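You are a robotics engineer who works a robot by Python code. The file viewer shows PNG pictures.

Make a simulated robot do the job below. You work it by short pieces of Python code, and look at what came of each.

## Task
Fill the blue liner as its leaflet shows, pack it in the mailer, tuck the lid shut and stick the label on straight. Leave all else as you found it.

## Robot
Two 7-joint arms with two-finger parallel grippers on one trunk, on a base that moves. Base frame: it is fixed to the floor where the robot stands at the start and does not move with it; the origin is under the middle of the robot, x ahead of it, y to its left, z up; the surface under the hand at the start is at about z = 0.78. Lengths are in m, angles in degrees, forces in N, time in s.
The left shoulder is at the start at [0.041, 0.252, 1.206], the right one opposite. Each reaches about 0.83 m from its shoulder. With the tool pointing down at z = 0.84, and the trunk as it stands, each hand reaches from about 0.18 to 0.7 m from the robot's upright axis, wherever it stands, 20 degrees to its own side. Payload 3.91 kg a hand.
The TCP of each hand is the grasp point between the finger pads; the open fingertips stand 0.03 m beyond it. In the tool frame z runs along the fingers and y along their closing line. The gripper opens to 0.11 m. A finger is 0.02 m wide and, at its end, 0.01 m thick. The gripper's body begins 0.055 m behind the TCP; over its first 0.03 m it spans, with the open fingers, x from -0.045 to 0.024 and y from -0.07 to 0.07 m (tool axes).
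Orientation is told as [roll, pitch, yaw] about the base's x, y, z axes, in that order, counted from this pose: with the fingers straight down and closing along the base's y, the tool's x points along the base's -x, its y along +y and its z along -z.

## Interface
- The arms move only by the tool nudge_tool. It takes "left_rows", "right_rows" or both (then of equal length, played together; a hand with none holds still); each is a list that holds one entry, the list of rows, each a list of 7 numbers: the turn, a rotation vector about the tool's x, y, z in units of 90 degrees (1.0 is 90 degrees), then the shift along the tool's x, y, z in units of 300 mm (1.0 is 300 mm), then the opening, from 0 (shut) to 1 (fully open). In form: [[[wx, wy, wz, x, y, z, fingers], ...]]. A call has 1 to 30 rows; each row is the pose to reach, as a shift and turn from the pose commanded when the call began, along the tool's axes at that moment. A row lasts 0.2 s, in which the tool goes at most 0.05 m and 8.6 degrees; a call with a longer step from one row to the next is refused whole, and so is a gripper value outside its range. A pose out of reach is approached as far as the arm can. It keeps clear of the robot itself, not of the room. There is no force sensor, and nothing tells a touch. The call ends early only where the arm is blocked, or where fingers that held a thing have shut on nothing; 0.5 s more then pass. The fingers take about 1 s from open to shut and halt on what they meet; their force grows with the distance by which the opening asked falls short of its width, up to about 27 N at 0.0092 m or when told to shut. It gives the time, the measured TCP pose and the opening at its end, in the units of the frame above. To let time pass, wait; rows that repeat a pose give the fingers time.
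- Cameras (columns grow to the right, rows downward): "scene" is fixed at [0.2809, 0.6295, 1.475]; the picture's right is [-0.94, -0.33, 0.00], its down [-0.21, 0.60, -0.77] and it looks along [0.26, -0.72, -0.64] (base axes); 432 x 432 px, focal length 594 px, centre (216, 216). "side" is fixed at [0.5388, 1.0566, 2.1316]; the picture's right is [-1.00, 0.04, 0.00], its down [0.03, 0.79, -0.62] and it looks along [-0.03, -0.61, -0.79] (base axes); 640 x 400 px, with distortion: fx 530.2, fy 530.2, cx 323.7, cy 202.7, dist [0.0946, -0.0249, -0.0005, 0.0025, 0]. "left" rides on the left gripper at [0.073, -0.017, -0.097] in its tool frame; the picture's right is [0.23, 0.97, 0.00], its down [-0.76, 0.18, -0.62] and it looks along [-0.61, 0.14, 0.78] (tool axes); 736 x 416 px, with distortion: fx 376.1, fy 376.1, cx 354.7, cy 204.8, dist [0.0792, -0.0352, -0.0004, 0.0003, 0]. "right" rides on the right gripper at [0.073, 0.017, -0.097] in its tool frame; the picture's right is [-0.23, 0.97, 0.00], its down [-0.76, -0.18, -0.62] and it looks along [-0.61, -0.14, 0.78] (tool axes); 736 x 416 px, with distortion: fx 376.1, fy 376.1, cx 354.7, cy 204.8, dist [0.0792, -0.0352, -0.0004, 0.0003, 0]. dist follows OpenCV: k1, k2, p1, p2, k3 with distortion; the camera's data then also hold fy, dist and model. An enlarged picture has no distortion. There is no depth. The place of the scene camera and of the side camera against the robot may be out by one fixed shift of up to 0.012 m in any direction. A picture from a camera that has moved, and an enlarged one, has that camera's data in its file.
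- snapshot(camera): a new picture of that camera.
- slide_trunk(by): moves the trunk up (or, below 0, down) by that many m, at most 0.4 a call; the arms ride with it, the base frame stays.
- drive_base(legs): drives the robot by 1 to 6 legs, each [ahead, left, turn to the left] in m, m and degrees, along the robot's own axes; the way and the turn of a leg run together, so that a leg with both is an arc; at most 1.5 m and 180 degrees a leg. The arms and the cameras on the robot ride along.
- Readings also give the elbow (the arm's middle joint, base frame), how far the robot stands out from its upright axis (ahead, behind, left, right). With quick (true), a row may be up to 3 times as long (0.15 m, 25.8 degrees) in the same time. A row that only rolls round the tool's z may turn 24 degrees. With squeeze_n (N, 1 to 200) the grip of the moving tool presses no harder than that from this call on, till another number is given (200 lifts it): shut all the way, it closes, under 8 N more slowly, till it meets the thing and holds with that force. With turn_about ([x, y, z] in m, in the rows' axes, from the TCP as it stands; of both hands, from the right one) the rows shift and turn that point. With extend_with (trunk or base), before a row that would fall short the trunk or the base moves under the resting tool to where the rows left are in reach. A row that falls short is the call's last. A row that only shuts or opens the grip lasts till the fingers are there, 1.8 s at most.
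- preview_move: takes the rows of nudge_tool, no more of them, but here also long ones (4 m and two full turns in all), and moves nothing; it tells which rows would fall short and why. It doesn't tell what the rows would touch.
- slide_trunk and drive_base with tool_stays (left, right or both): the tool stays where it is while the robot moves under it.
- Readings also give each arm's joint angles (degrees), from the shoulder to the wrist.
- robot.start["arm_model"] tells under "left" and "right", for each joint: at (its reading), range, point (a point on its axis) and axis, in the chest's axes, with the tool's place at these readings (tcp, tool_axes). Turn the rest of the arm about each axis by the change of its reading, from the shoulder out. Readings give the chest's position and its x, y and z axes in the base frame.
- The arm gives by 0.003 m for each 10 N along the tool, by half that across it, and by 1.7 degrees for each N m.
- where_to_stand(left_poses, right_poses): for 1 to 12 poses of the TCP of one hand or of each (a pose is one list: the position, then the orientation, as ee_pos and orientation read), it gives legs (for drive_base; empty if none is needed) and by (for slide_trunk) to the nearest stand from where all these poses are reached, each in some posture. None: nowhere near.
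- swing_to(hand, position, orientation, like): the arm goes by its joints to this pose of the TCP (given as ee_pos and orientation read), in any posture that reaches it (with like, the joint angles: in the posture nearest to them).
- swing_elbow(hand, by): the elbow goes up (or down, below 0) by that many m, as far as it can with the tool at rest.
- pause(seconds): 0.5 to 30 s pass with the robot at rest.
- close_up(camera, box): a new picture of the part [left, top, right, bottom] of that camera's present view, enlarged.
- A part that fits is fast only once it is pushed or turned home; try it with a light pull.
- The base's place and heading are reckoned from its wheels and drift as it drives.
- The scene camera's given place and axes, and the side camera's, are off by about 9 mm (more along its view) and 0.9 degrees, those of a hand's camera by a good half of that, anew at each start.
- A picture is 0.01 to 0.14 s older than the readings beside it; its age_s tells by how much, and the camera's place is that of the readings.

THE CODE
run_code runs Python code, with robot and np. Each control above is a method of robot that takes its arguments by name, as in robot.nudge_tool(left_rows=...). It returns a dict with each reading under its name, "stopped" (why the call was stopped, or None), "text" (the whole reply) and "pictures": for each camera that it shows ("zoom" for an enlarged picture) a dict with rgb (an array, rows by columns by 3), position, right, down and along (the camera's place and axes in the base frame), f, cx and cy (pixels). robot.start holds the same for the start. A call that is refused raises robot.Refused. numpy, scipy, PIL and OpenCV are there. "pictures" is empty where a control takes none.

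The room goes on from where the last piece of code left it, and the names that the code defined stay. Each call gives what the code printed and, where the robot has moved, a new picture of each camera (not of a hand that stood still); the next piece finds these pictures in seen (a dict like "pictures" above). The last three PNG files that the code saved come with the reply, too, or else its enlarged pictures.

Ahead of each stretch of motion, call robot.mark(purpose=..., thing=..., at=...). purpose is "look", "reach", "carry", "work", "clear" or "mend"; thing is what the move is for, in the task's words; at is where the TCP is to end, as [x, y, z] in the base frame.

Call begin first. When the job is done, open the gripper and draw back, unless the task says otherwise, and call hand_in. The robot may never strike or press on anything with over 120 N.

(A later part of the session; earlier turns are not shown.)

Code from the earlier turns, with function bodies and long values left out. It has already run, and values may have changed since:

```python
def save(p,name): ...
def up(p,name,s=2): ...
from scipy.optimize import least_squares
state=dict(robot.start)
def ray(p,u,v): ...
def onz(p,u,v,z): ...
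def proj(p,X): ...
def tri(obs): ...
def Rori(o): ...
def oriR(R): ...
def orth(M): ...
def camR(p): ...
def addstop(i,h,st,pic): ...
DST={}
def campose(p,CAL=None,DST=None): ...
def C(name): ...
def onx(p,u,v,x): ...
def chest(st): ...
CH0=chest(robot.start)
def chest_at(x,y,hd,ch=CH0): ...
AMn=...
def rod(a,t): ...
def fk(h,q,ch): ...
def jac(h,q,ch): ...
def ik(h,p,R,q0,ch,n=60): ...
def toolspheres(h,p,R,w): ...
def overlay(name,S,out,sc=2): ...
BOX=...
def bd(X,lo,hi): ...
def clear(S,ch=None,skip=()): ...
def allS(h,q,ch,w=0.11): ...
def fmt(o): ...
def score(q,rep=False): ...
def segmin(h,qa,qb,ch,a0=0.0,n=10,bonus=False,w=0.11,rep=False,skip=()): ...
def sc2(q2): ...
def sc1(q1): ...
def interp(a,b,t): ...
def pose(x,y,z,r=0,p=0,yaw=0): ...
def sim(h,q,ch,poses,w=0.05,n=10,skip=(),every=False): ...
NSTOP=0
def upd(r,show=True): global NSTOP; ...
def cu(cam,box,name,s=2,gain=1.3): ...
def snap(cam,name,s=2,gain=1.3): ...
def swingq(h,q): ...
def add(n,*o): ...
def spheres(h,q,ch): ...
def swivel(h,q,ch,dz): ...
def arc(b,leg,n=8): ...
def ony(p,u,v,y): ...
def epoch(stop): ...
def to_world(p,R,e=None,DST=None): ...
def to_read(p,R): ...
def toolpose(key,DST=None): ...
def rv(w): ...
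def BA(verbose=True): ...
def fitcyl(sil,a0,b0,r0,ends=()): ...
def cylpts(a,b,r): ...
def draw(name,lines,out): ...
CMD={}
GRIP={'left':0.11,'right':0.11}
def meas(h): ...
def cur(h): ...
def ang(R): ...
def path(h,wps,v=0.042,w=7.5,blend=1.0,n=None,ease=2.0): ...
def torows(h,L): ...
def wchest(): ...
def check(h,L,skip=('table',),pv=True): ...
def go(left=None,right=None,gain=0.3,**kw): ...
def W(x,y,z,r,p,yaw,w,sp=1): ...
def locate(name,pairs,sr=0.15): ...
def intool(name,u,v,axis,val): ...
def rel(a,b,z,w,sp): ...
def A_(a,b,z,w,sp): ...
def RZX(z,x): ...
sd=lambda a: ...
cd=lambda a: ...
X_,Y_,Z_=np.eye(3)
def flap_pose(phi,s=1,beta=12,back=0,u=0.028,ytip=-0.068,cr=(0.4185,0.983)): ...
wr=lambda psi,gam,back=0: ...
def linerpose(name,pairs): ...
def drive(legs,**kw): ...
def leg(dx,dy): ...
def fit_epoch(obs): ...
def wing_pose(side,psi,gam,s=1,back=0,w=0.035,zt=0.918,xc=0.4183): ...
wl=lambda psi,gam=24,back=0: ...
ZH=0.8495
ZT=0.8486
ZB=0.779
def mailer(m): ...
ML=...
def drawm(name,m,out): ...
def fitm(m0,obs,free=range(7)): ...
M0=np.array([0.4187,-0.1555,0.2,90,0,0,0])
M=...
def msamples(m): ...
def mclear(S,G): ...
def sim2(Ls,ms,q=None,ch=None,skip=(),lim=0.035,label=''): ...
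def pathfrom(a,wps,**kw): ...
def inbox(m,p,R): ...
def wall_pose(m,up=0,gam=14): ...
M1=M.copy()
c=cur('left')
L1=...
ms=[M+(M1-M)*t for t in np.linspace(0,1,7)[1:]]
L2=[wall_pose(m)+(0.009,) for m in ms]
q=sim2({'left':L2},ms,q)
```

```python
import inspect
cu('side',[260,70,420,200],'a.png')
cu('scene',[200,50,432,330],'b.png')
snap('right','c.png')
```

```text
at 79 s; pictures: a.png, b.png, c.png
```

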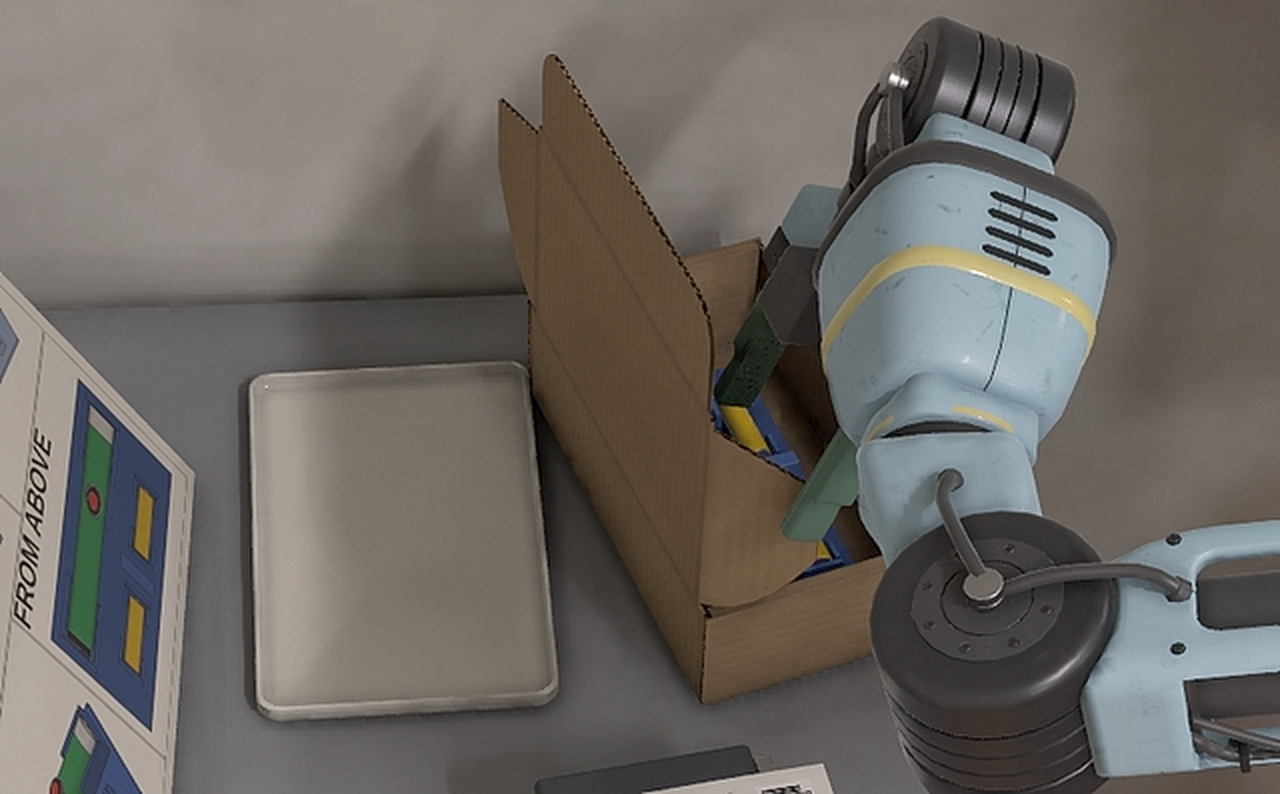

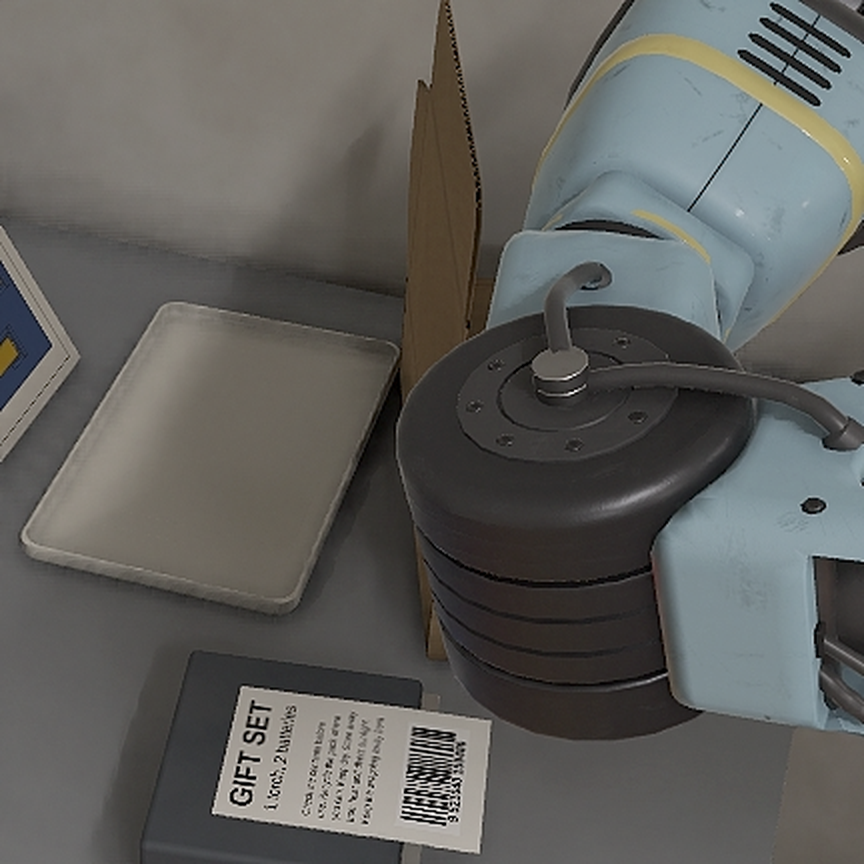

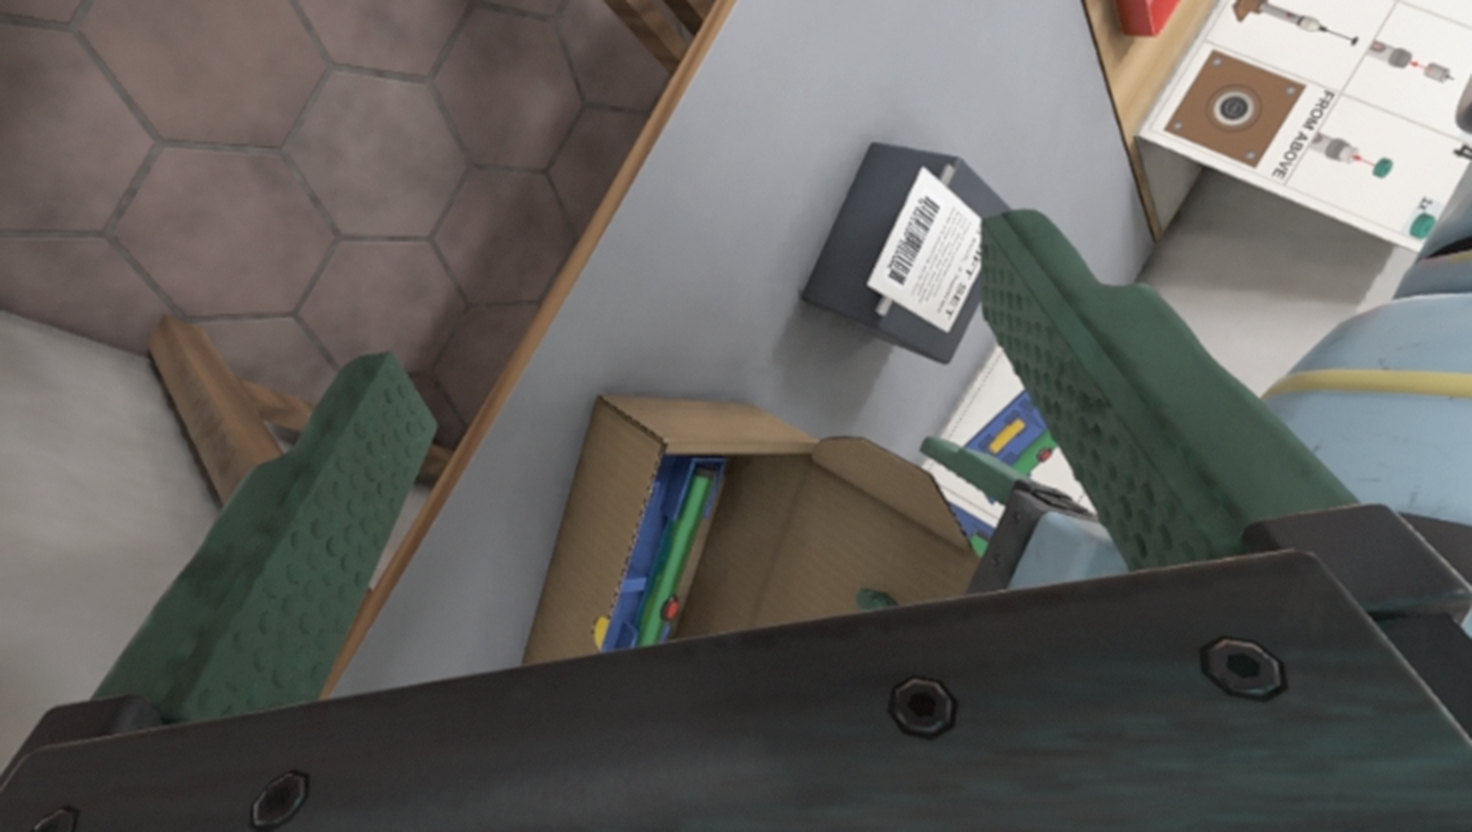

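```python
snap('side','a.png')
cu('side',[170,60,330,220],'b.png')
print(M, M1)
for r in L1: print(r[0].round(4), oriR(r[1]).round(1), round(r[2],3))
print()
for r in L2: print(r[0].round(4), oriR(r[1]).round(1), round(r[2],3))
```

```text
[ 0.4515 -0.1606 18.7987 88.3559 45.7133  0.      0.    ] [ 0.417  -0.122   0.     88.3559 45.7133  0.      0.    ]
[ 0.3679 -0.0622  0.9759] [ -0. -24.  16.] 0.085
[ 0.3564 -0.0655  0.9855] [ -0.  -23.4  16.2] 0.082
[ 0.3303 -0.0739  0.9809] [ -0.1 -20.9  16.9] 0.072
[ 0.308  -0.0813  0.9608] [ -0.1 -17.9  17.7] 0.058
[ 0.3034 -0.0829  0.9275] [ -0.  -15.7  18.3] 0.044
[ 0.3033 -0.0829  0.8961] [ -0.  -14.3  18.7] 0.034
[ 0.3033 -0.0829  0.8746] [ -0.  -14.   18.8] 0.031
[ 0.3033 -0.0829  0.8607] [ -0.  -14.   18.8] 0.03
[ 0.3033 -0.0829  0.8561] [  0.  -14.   18.8] 0.03

[ 0.302  -0.0685  0.8561] [  0.  -14.   15.7] 0.009
[ 0.3011 -0.0543  0.8561] [ -0.  -14.   12.5] 0.009
[ 0.3007 -0.0405  0.8561] [ -0.  -14.    9.4] 0.009
[ 0.3007 -0.0269  0.8561] [ -0.  -14.    6.3] 0.009
[ 0.301  -0.0136  0.8561] [  0.  -14.    3.1] 0.009
[ 0.3017 -0.0007  0.8561] [  0. -14.   0.] 0.009
at 79 s; pictures: a.png, b.png
```

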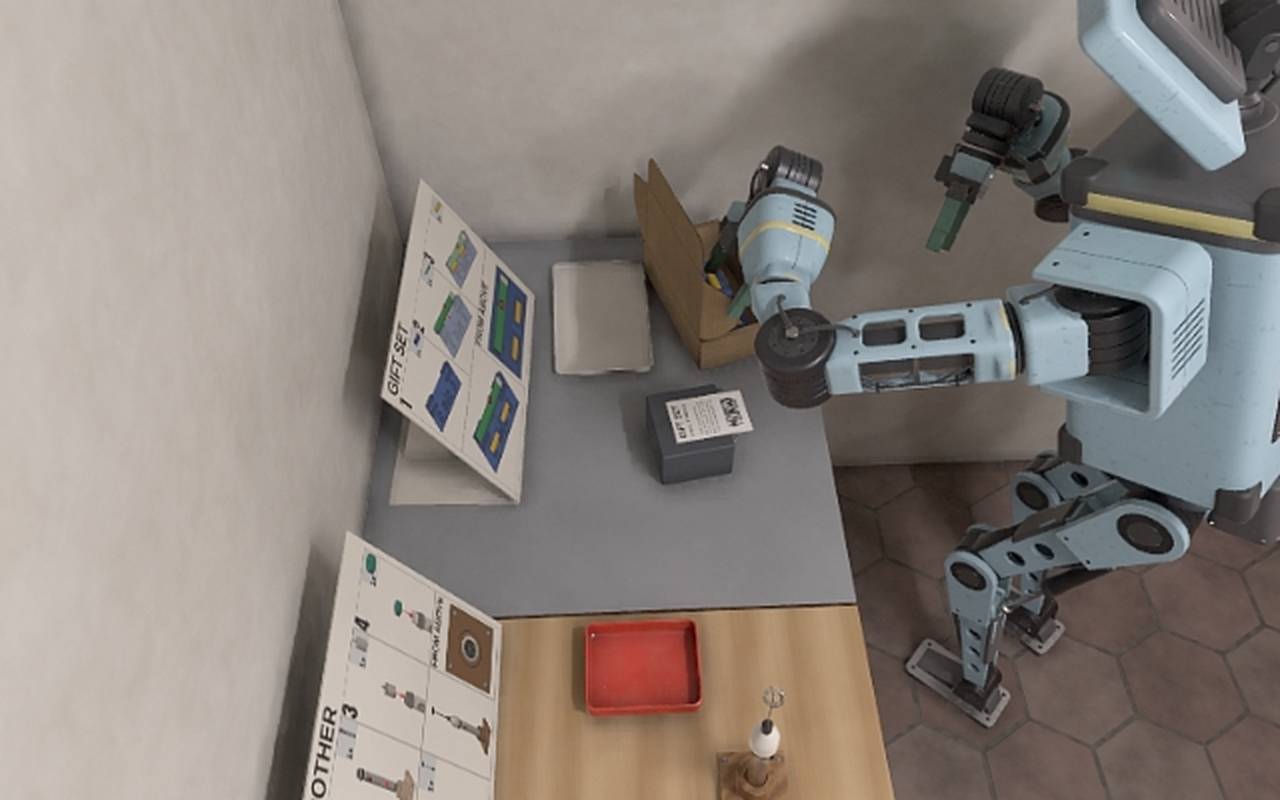

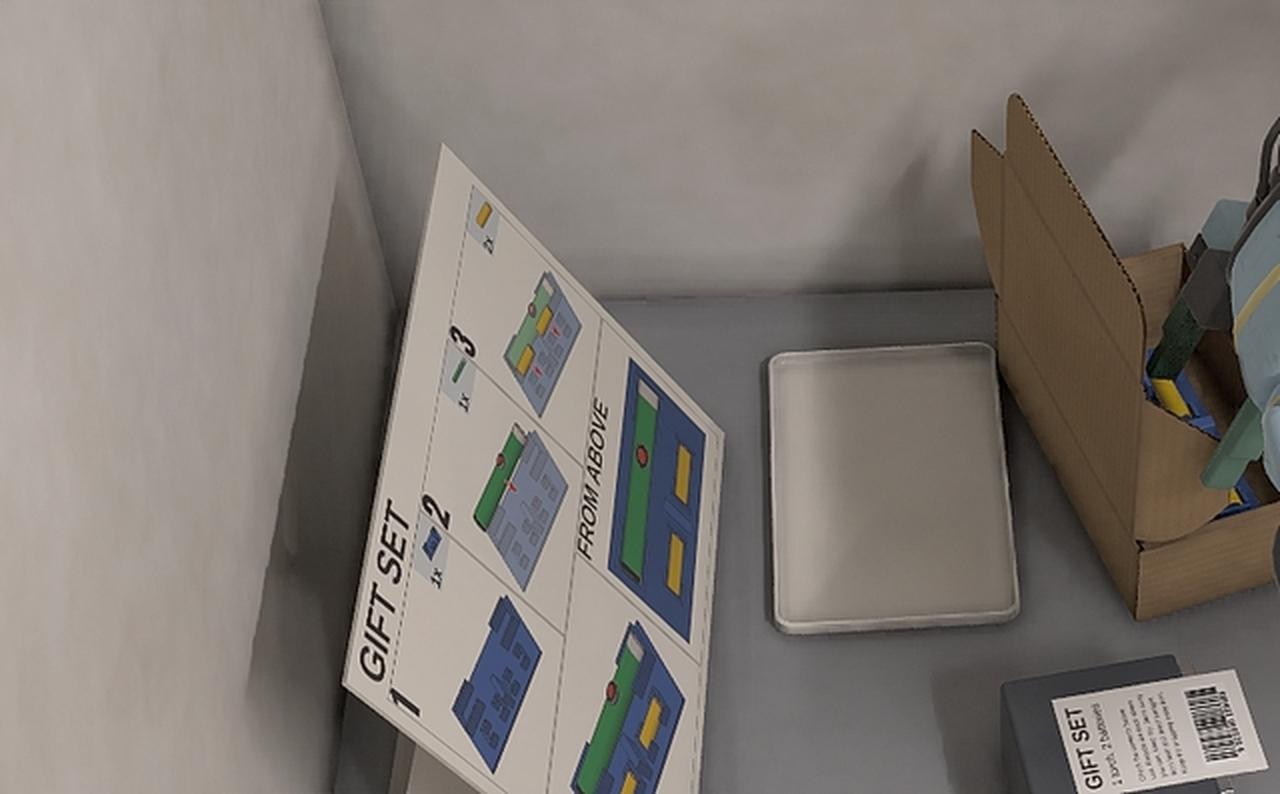

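```python
robot.mark(purpose='mend',thing='mailer',at=[float(x) for x in to_read(L1[-1][0],L1[-1][1])[0]])
go(left=L1,squeeze_n=12)
snap('left','a.png')
cu('right',[240,140,480,340],'b.png')
cu('side',[295,108,430,195],'c.png')
```

```text
t 80.8 left at [ 0.3046 -0.0831  0.8563] [ -0.  -14.2  18.9] dev mm [ 1.3 -0.1  0.2] [ 0.05 -0.2   0.12] grip 0.0461 q [80.7, 38.0, -80.8, 96.8, 55.5, -92.0, 122.5] el [0.3051, 0.2073, 1.0827] chest [-0.1927, 0.0946, 1.2144]
["left joints allow a turn about the tool's z of: [300.0, -80.0]"]
at 81 s; pictures: scene, left, side, a.png, b.png, c.png
```

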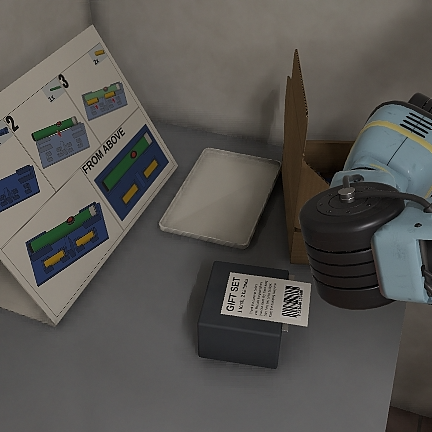

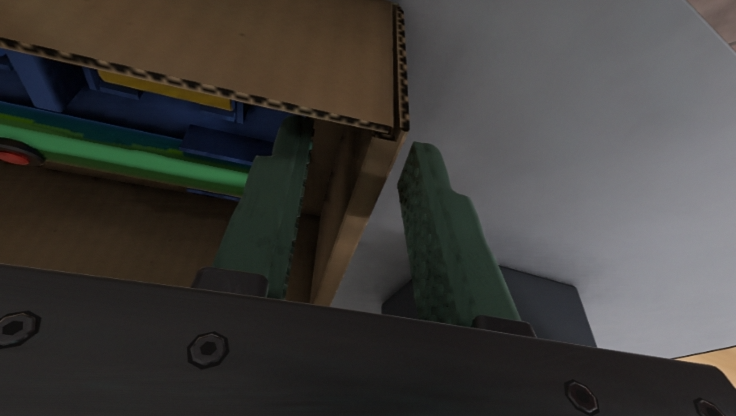

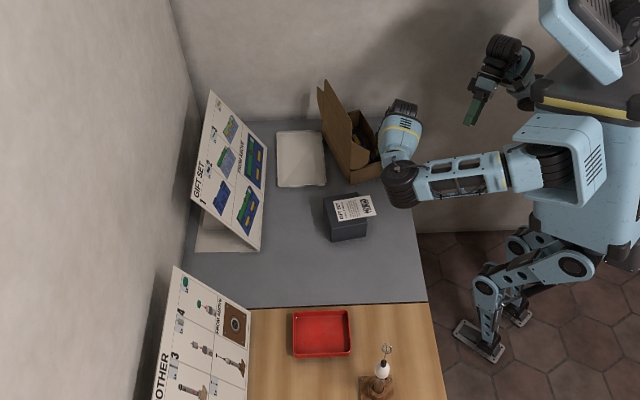

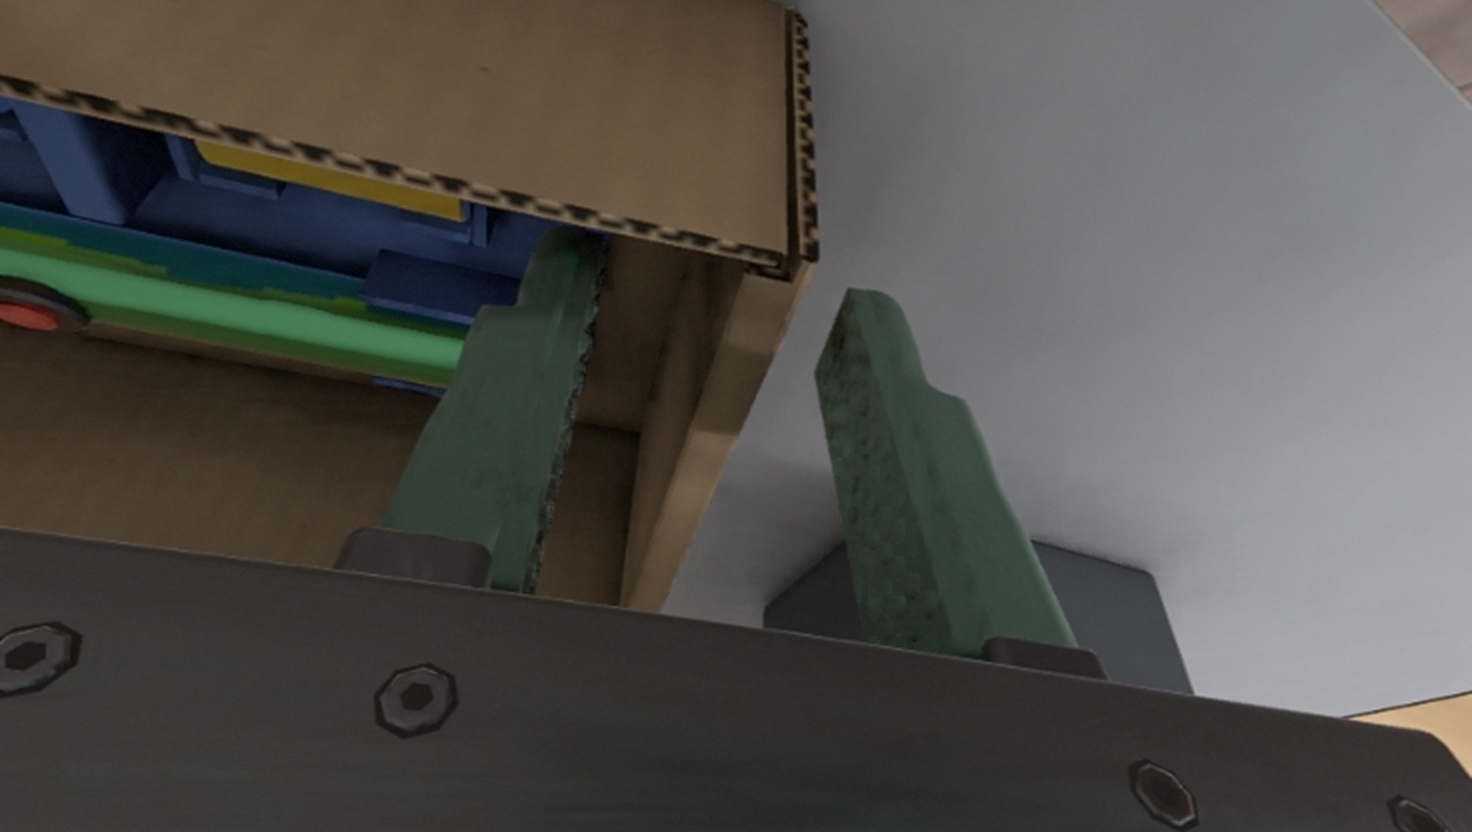

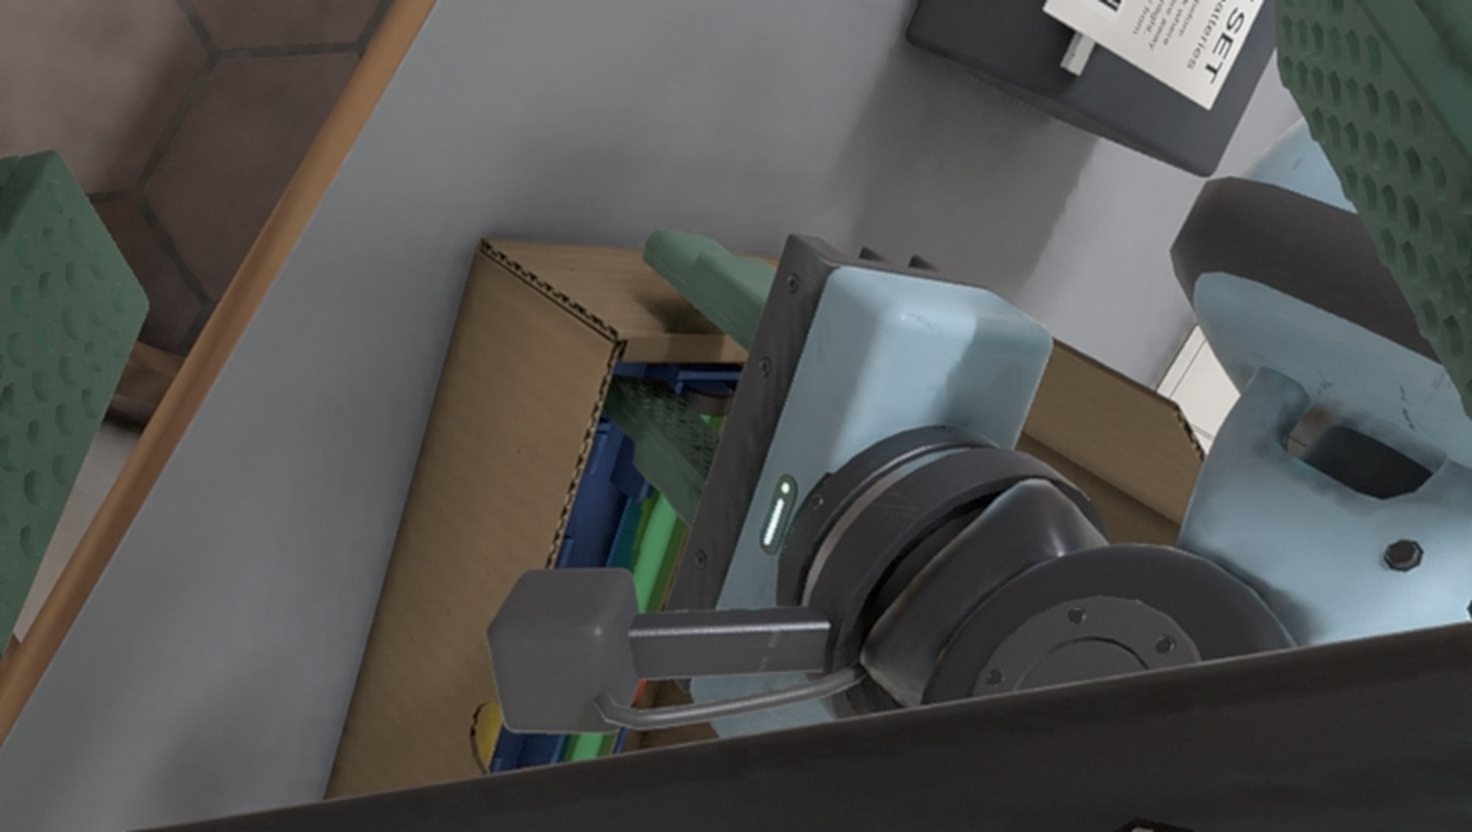

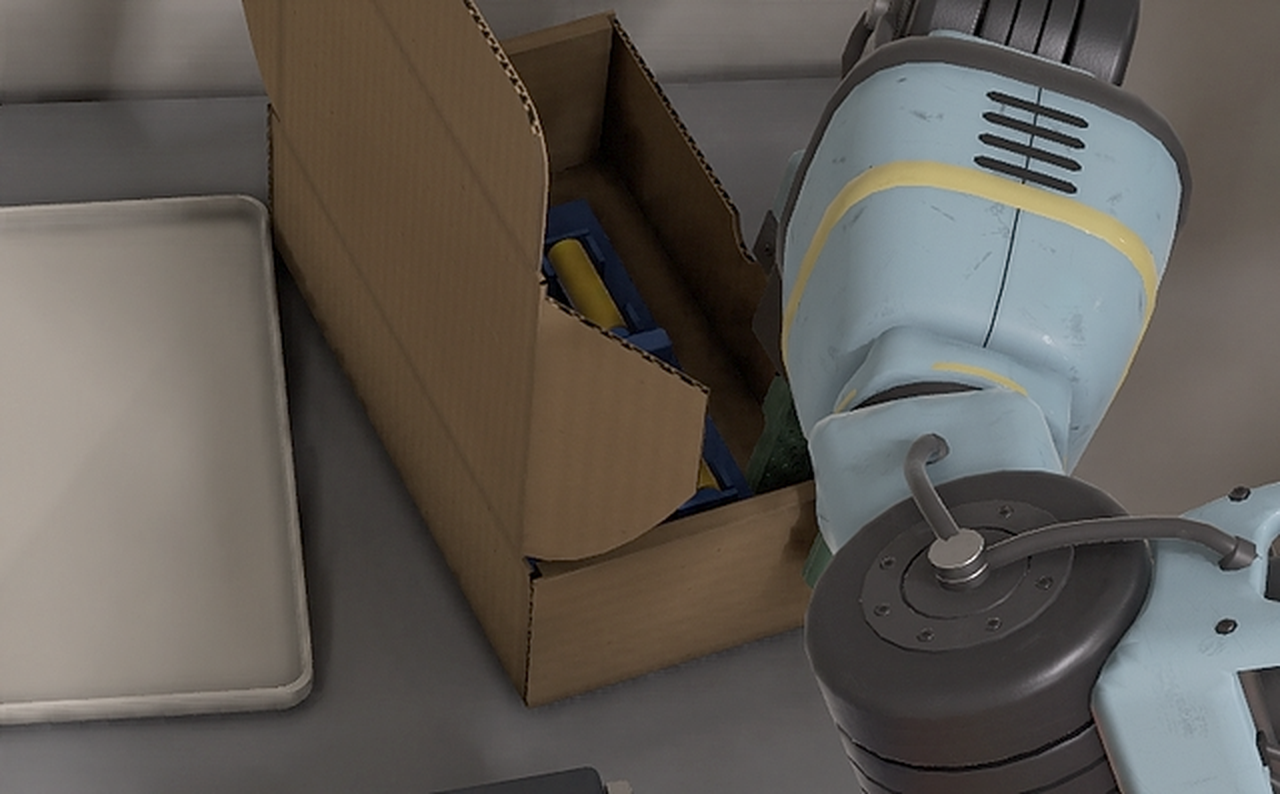

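```python
robot.mark(purpose='mend',thing='mailer',at=[float(x) for x in to_read(L2[-1][0],L2[-1][1])[0]])
p,R=wall_pose(M)
go(left=[(p,R,0.0)],squeeze_n=20)
print(state['left_grip_width'])
if 0.004<state['left_grip_width']<0.013:
    ss=[0.04,0.15,0.3,0.5,0.7,0.85,0.96,1.0]
    L2=[wall_pose(M+(M1-M)*s)+(0.0,) for s in ss]
    go(left=L2)
snap('left','a.png')
cu('right',[240,140,480,340],'b.png')
cu('side',[295,70,430,205],'c.png')
```

```text
t 82.0 left at [ 0.3034 -0.0826  0.8561] [ -0.  -14.2  19. ] dev mm [ 0.2  0.3 -0.1] [ 0.05 -0.2   0.23] grip 0.0132 q [80.7, 38.0, -80.8, 96.9, 55.5, -92.1, 122.7] el [0.3061, 0.203, 1.0794] chest [-0.1927, 0.0947, 1.2144]
["left joints allow a turn about the tool's z of: [300.0, -80.0]"]
0.0132
at 82 s; pictures: scene, left, side, a.png, b.png, c.png
```

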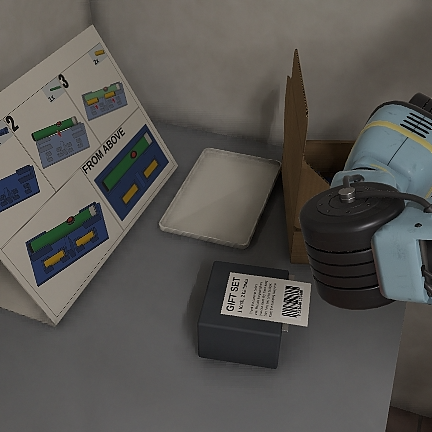

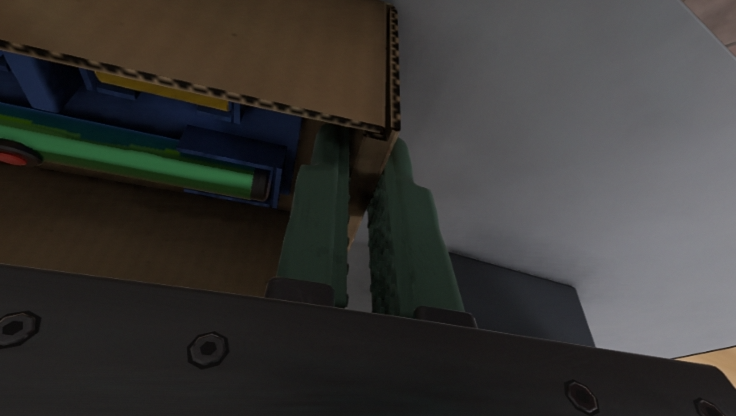

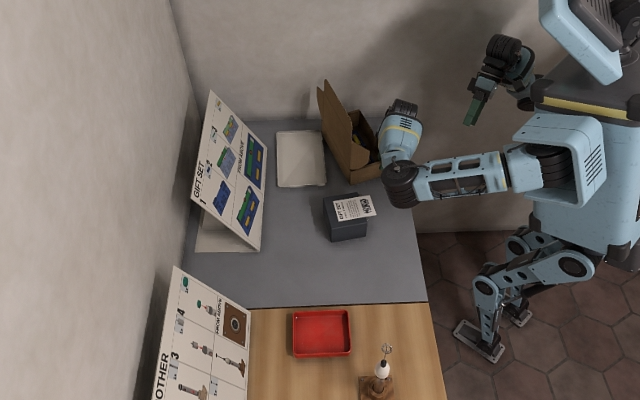

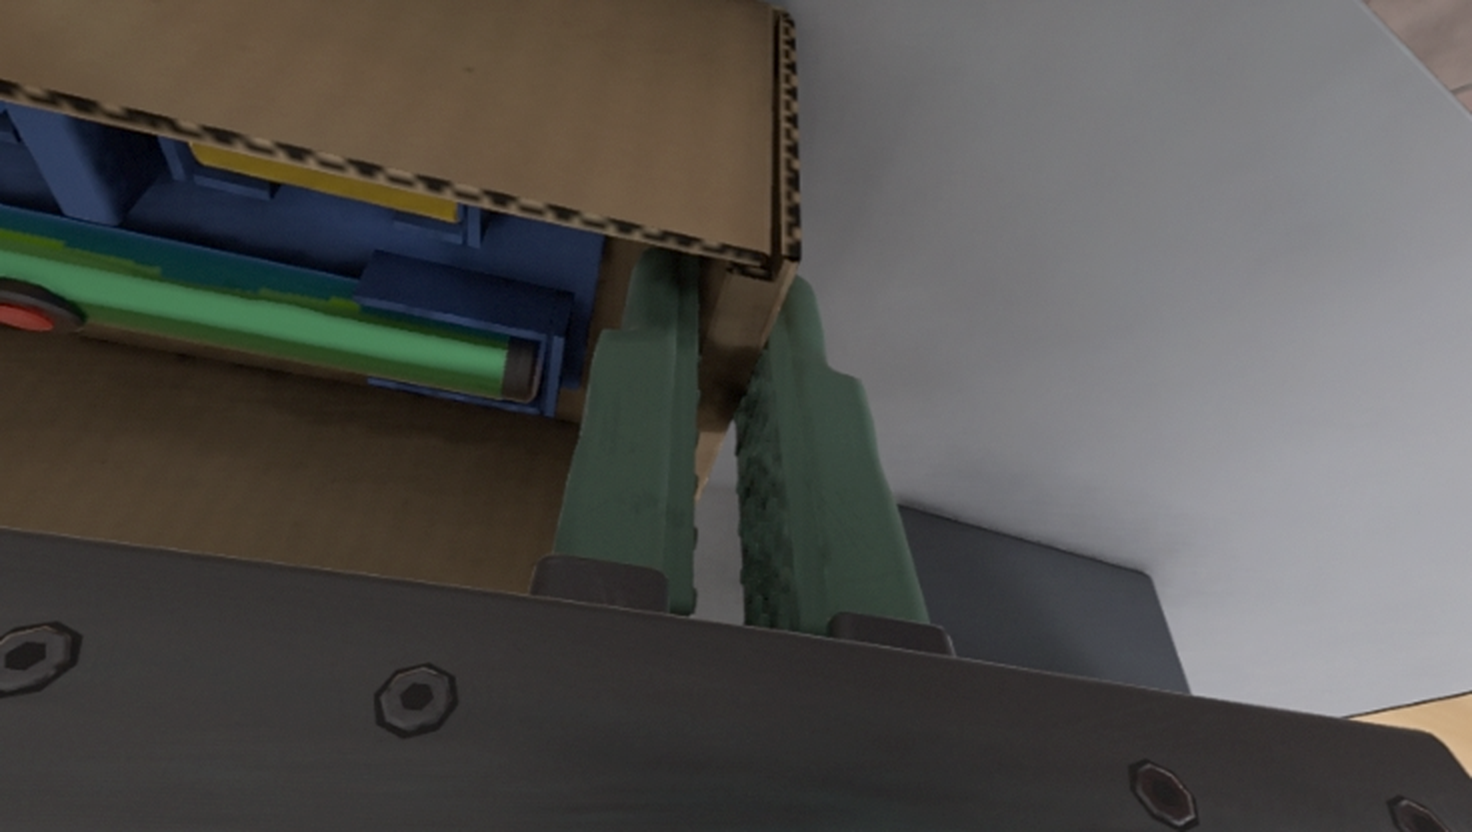

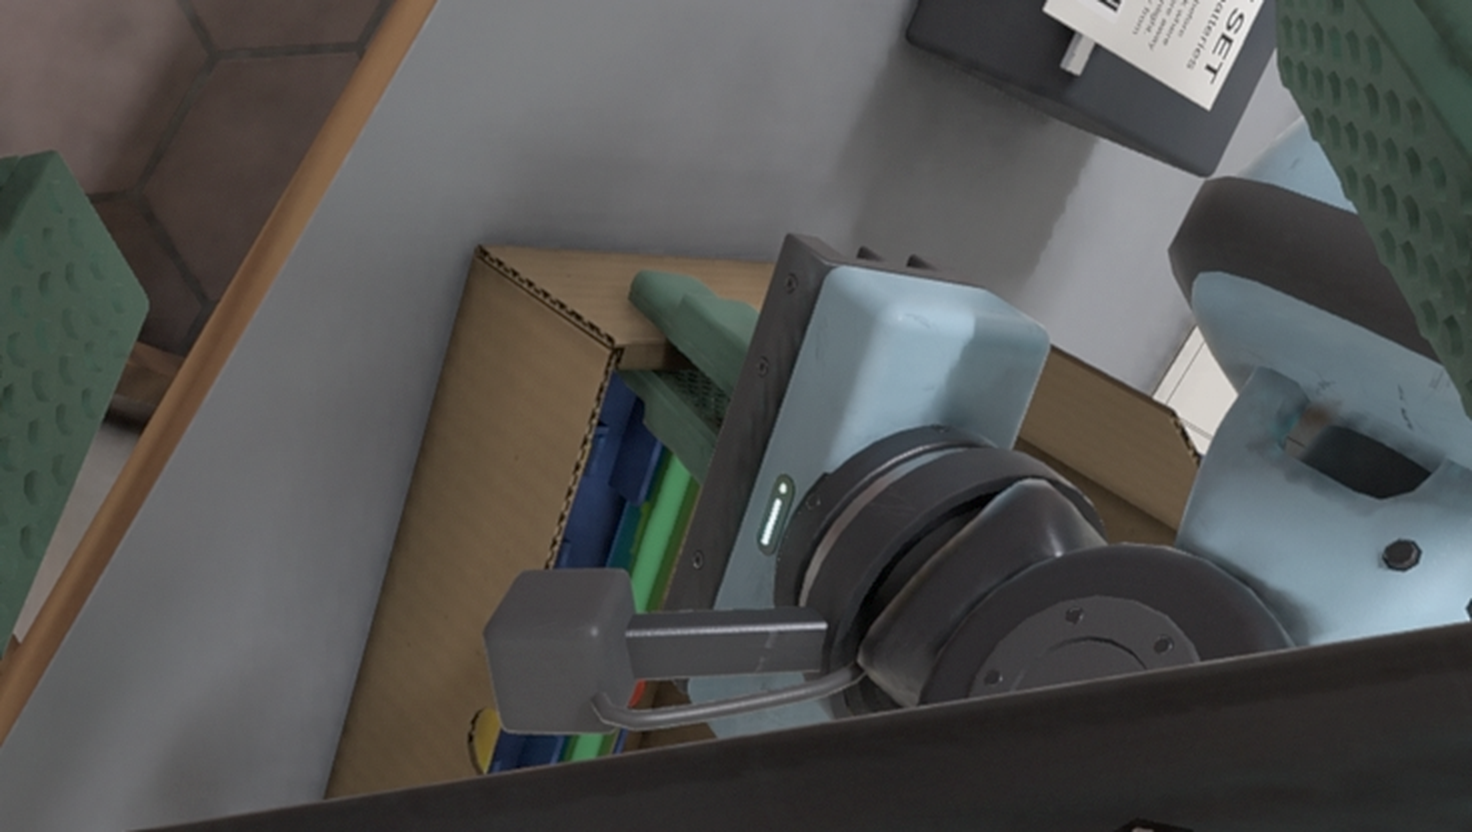

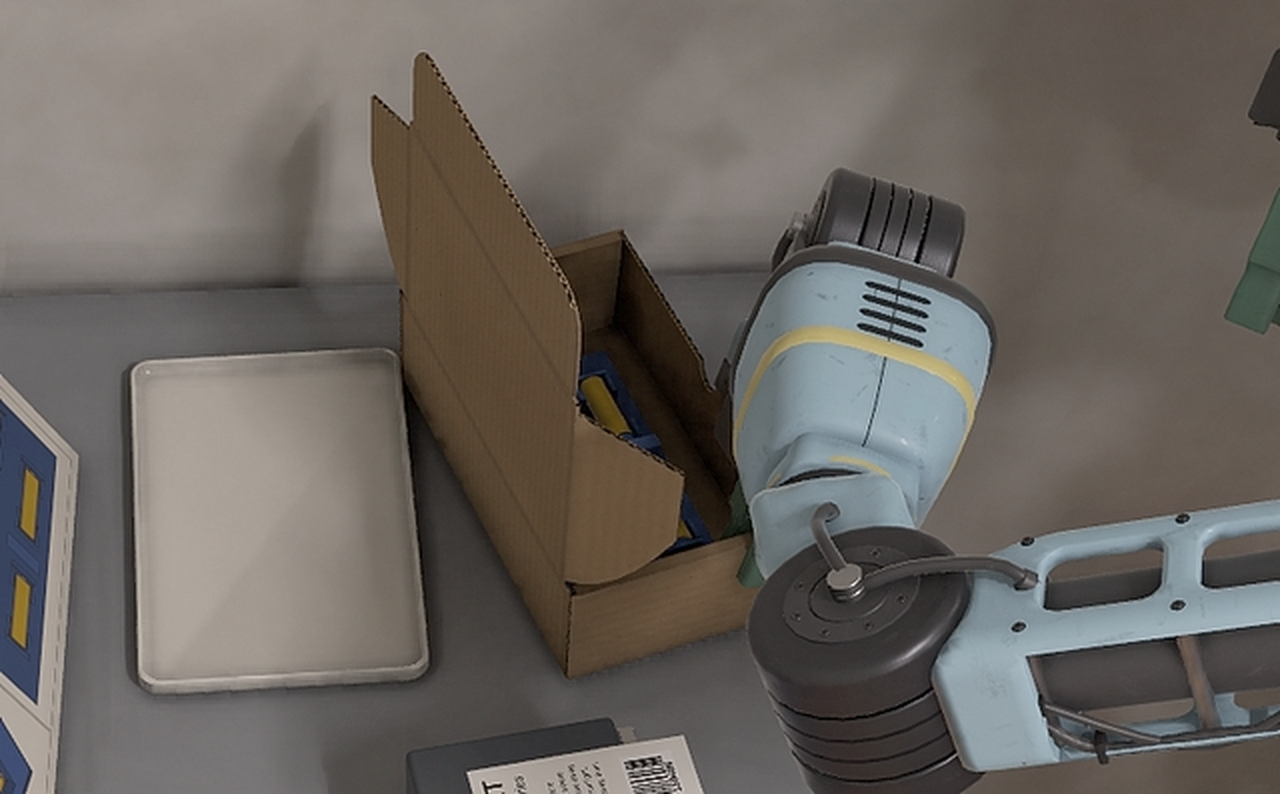

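```python
ss=[0.04,0.15,0.3,0.5,0.7,0.85,0.96,1.0]
L2=[wall_pose(M+(M1-M)*s)+(0.0,) for s in ss]
go(left=L2)
snap('left','a.png')
cu('right',[240,140,480,340],'b.png')
cu('side',[295,70,430,205],'c.png')
```

```text
t 84.2 left at [ 0.3012 -0.0016  0.8555] [ -0.1 -14.1   0.2] dev mm [-0.6 -0.8 -0.6] [-0.08 -0.11  0.15] grip 0.0087 q [77.7, 54.1, -82.6, 113.9, 52.8, -85.2, 107.4] el [0.315, 0.2959, 1.1015] chest [-0.1927, 0.0944, 1.2144]
["left joints allow a turn about the tool's z of: [300.0, -70.0]"]
at 84 s; pictures: scene, left, side, a.png, b.png, c.png
```

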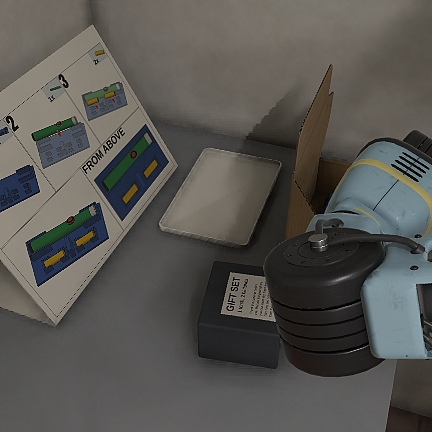

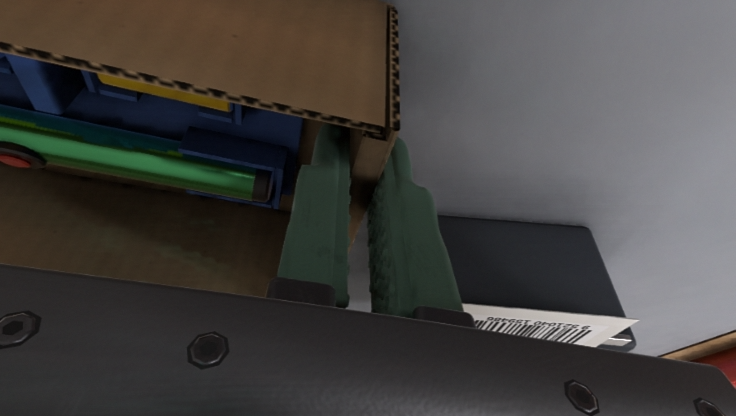

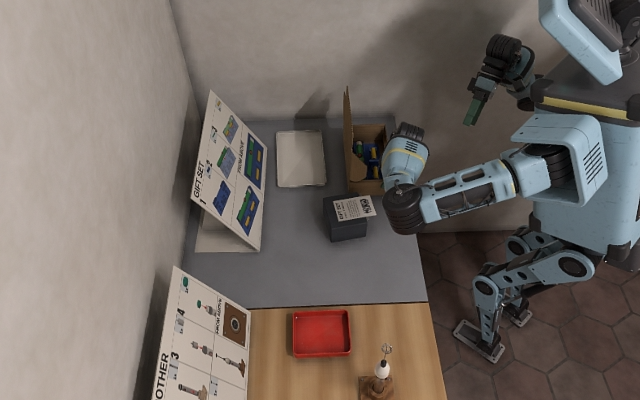

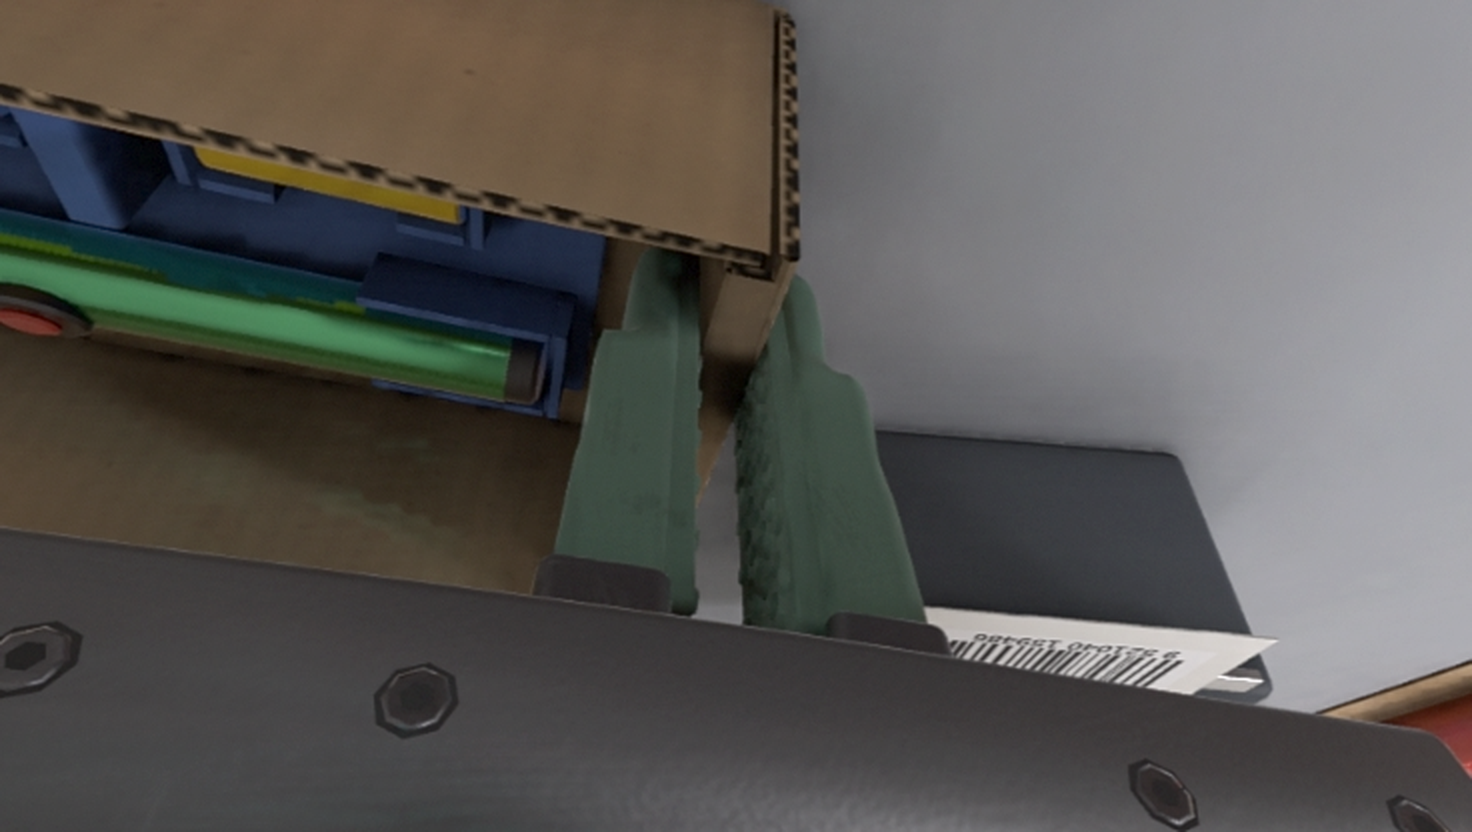

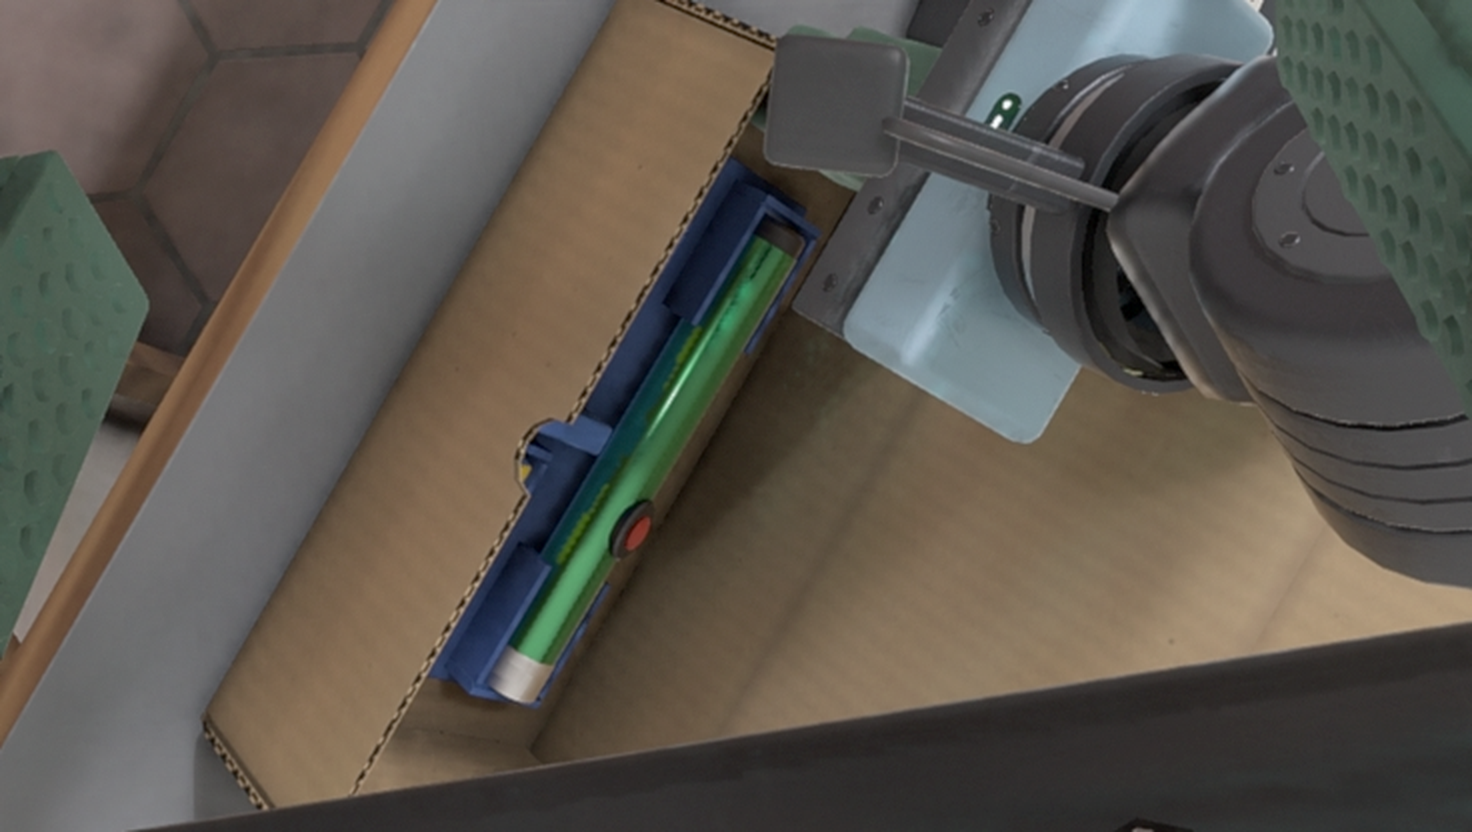

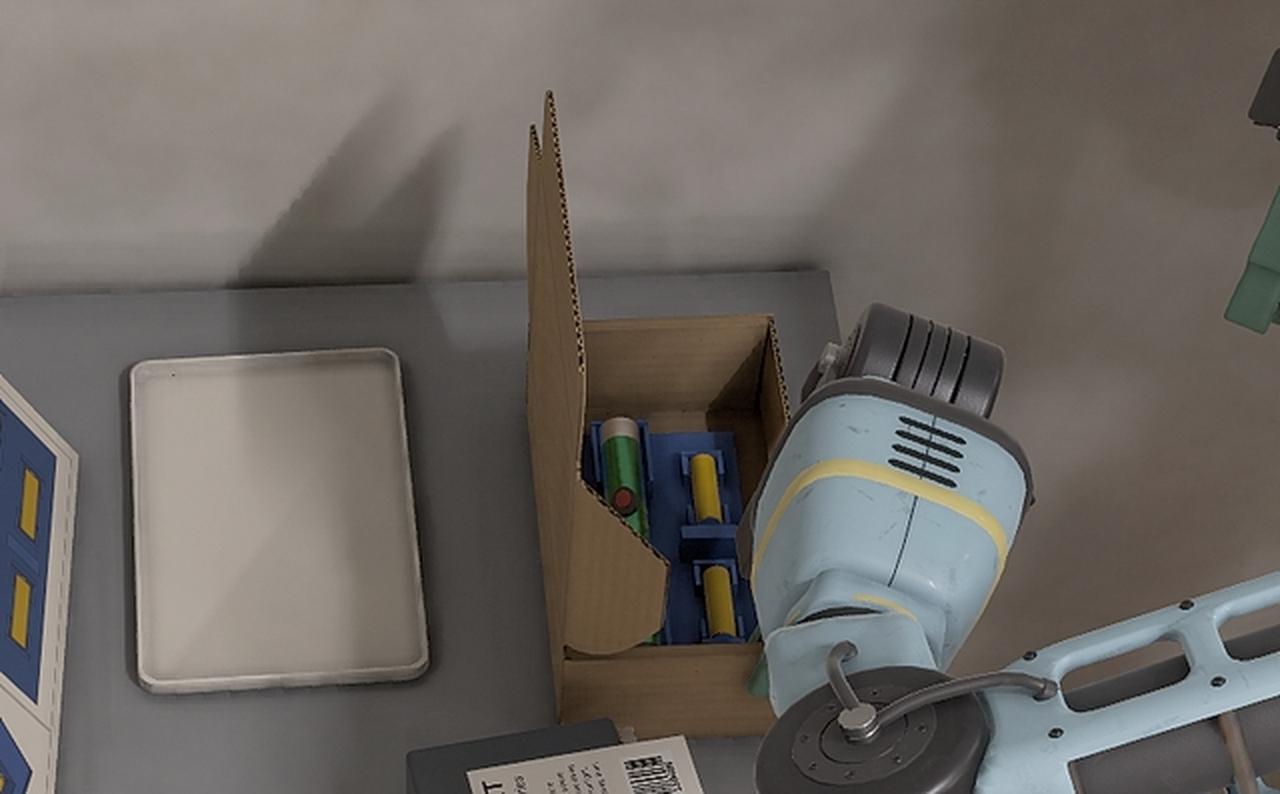

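```python
cu('right',[200,100,560,340],'d.png')
drawm('d',M1,'a2.png');drawm('c',M1,'b2.png');drawm('a',M1,'c2.png')
print(BOX)
for h in ('left','right'):print(AMn[h]['rng'].T)
print(state['text'])
print(CH0, wchest())
pp,RR,pts,axs=fk('right',np.array(state['right_joint angles']),wchest());print(pts,pp,np.linalg.norm(np.diff(np.vstack([pts,pp]),axis=0),axis=1))
```

```text
{'disp': ([0.372, 0.04, 0.77], [0.497, 0.18, 0.855]), 'table': ([0.217, -0.365, 0.72], [0.92, 1.2, 0.778]), 'wall': ([-2, -1, 0], [2, -0.378, 2]), 'whisk': ([0.37, 0.6, 0.77], [0.415, 0.645, 1.07]), 'label': ([0.347, 0.058, 0.853], [0.4, 0.14, 0.856])}
[[ -66.  -23. -147.    2. -164. -115. -172.]
 [ 170.  147.  147.  144.  164.  115.  172.]]
[[ -66.  -23. -147.    2. -164. -115. -172.]
 [ 170.  147.  147.  144.  164.  115.  172.]]
t: 84.2
left_ee_pos: [0.301, -0.0035, 0.8543]
left_orientation: [-0.1, -14.1, -0.5]
left_grip_width: 0.0087
left_joint angles: [77.7, 54.1, -82.6, 113.9, 52.8, -85.2, 107.4]
left_elbow: [0.315, 0.2959, 1.1015]
right_ee_pos: [0.067, -0.0621, 1.0551]
right_orientation: [39.6, -2.0, -33.0]
right_grip_width: 0.1101
right_joint angles: [57.9, -0.6, -42.9, 122.3, -117.8, 106.5, -107.3]
right_elbow: [-0.1834, -0.2419, 0.9639]
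left joints allow a turn about the tool's z of: [300.0, -70.0]
trunk travel left (down, up): [-0.463, 0.052]
robot x, y, heading: [-0.2094, 0.1109, -45.7]
stands out: [0.483, 0.28, 0.573, 0.319]
chest position: [-0.1927, 0.0944, 1.2144]
chest axes: [[0.6619, -0.6793, -0.3168], [0.7162, 0.6979, 0.0], [0.2211, -0.2269, 0.9485]]
(array([ 0.0226, -0.0002,  1.2128]), array([[ 0.9477,  0.    ,  0.3193],
       [ 0.    ,  1.    ,  0.    ],
       [-0.3193,  0.    ,  0.9477]])) (array([-0.1946,  0.0899,  1.2145]), array([[ 0.6696,  0.7084,  0.2233],
       [-0.6719,  0.7058, -0.2243],
       [-0.3165,  0.0002,  0.9486]]))
[[-0.3102 -0.052   1.2082]
 [-0.3598 -0.1014  1.2081]
 [-0.3142 -0.1456  1.131 ]
 [-0.1816 -0.2462  0.9653]
 [-0.1071 -0.2259  1.033 ]
 [-0.0029 -0.162   1.2024]
 [ 0.0171 -0.1332  1.16  ]] [ 0.0661 -0.0627  1.0558] [0.07   0.0998 0.2349 0.1027 0.2089 0.055  0.135 ]
at 84 s; pictures: a2.png, b2.png, c2.png
```

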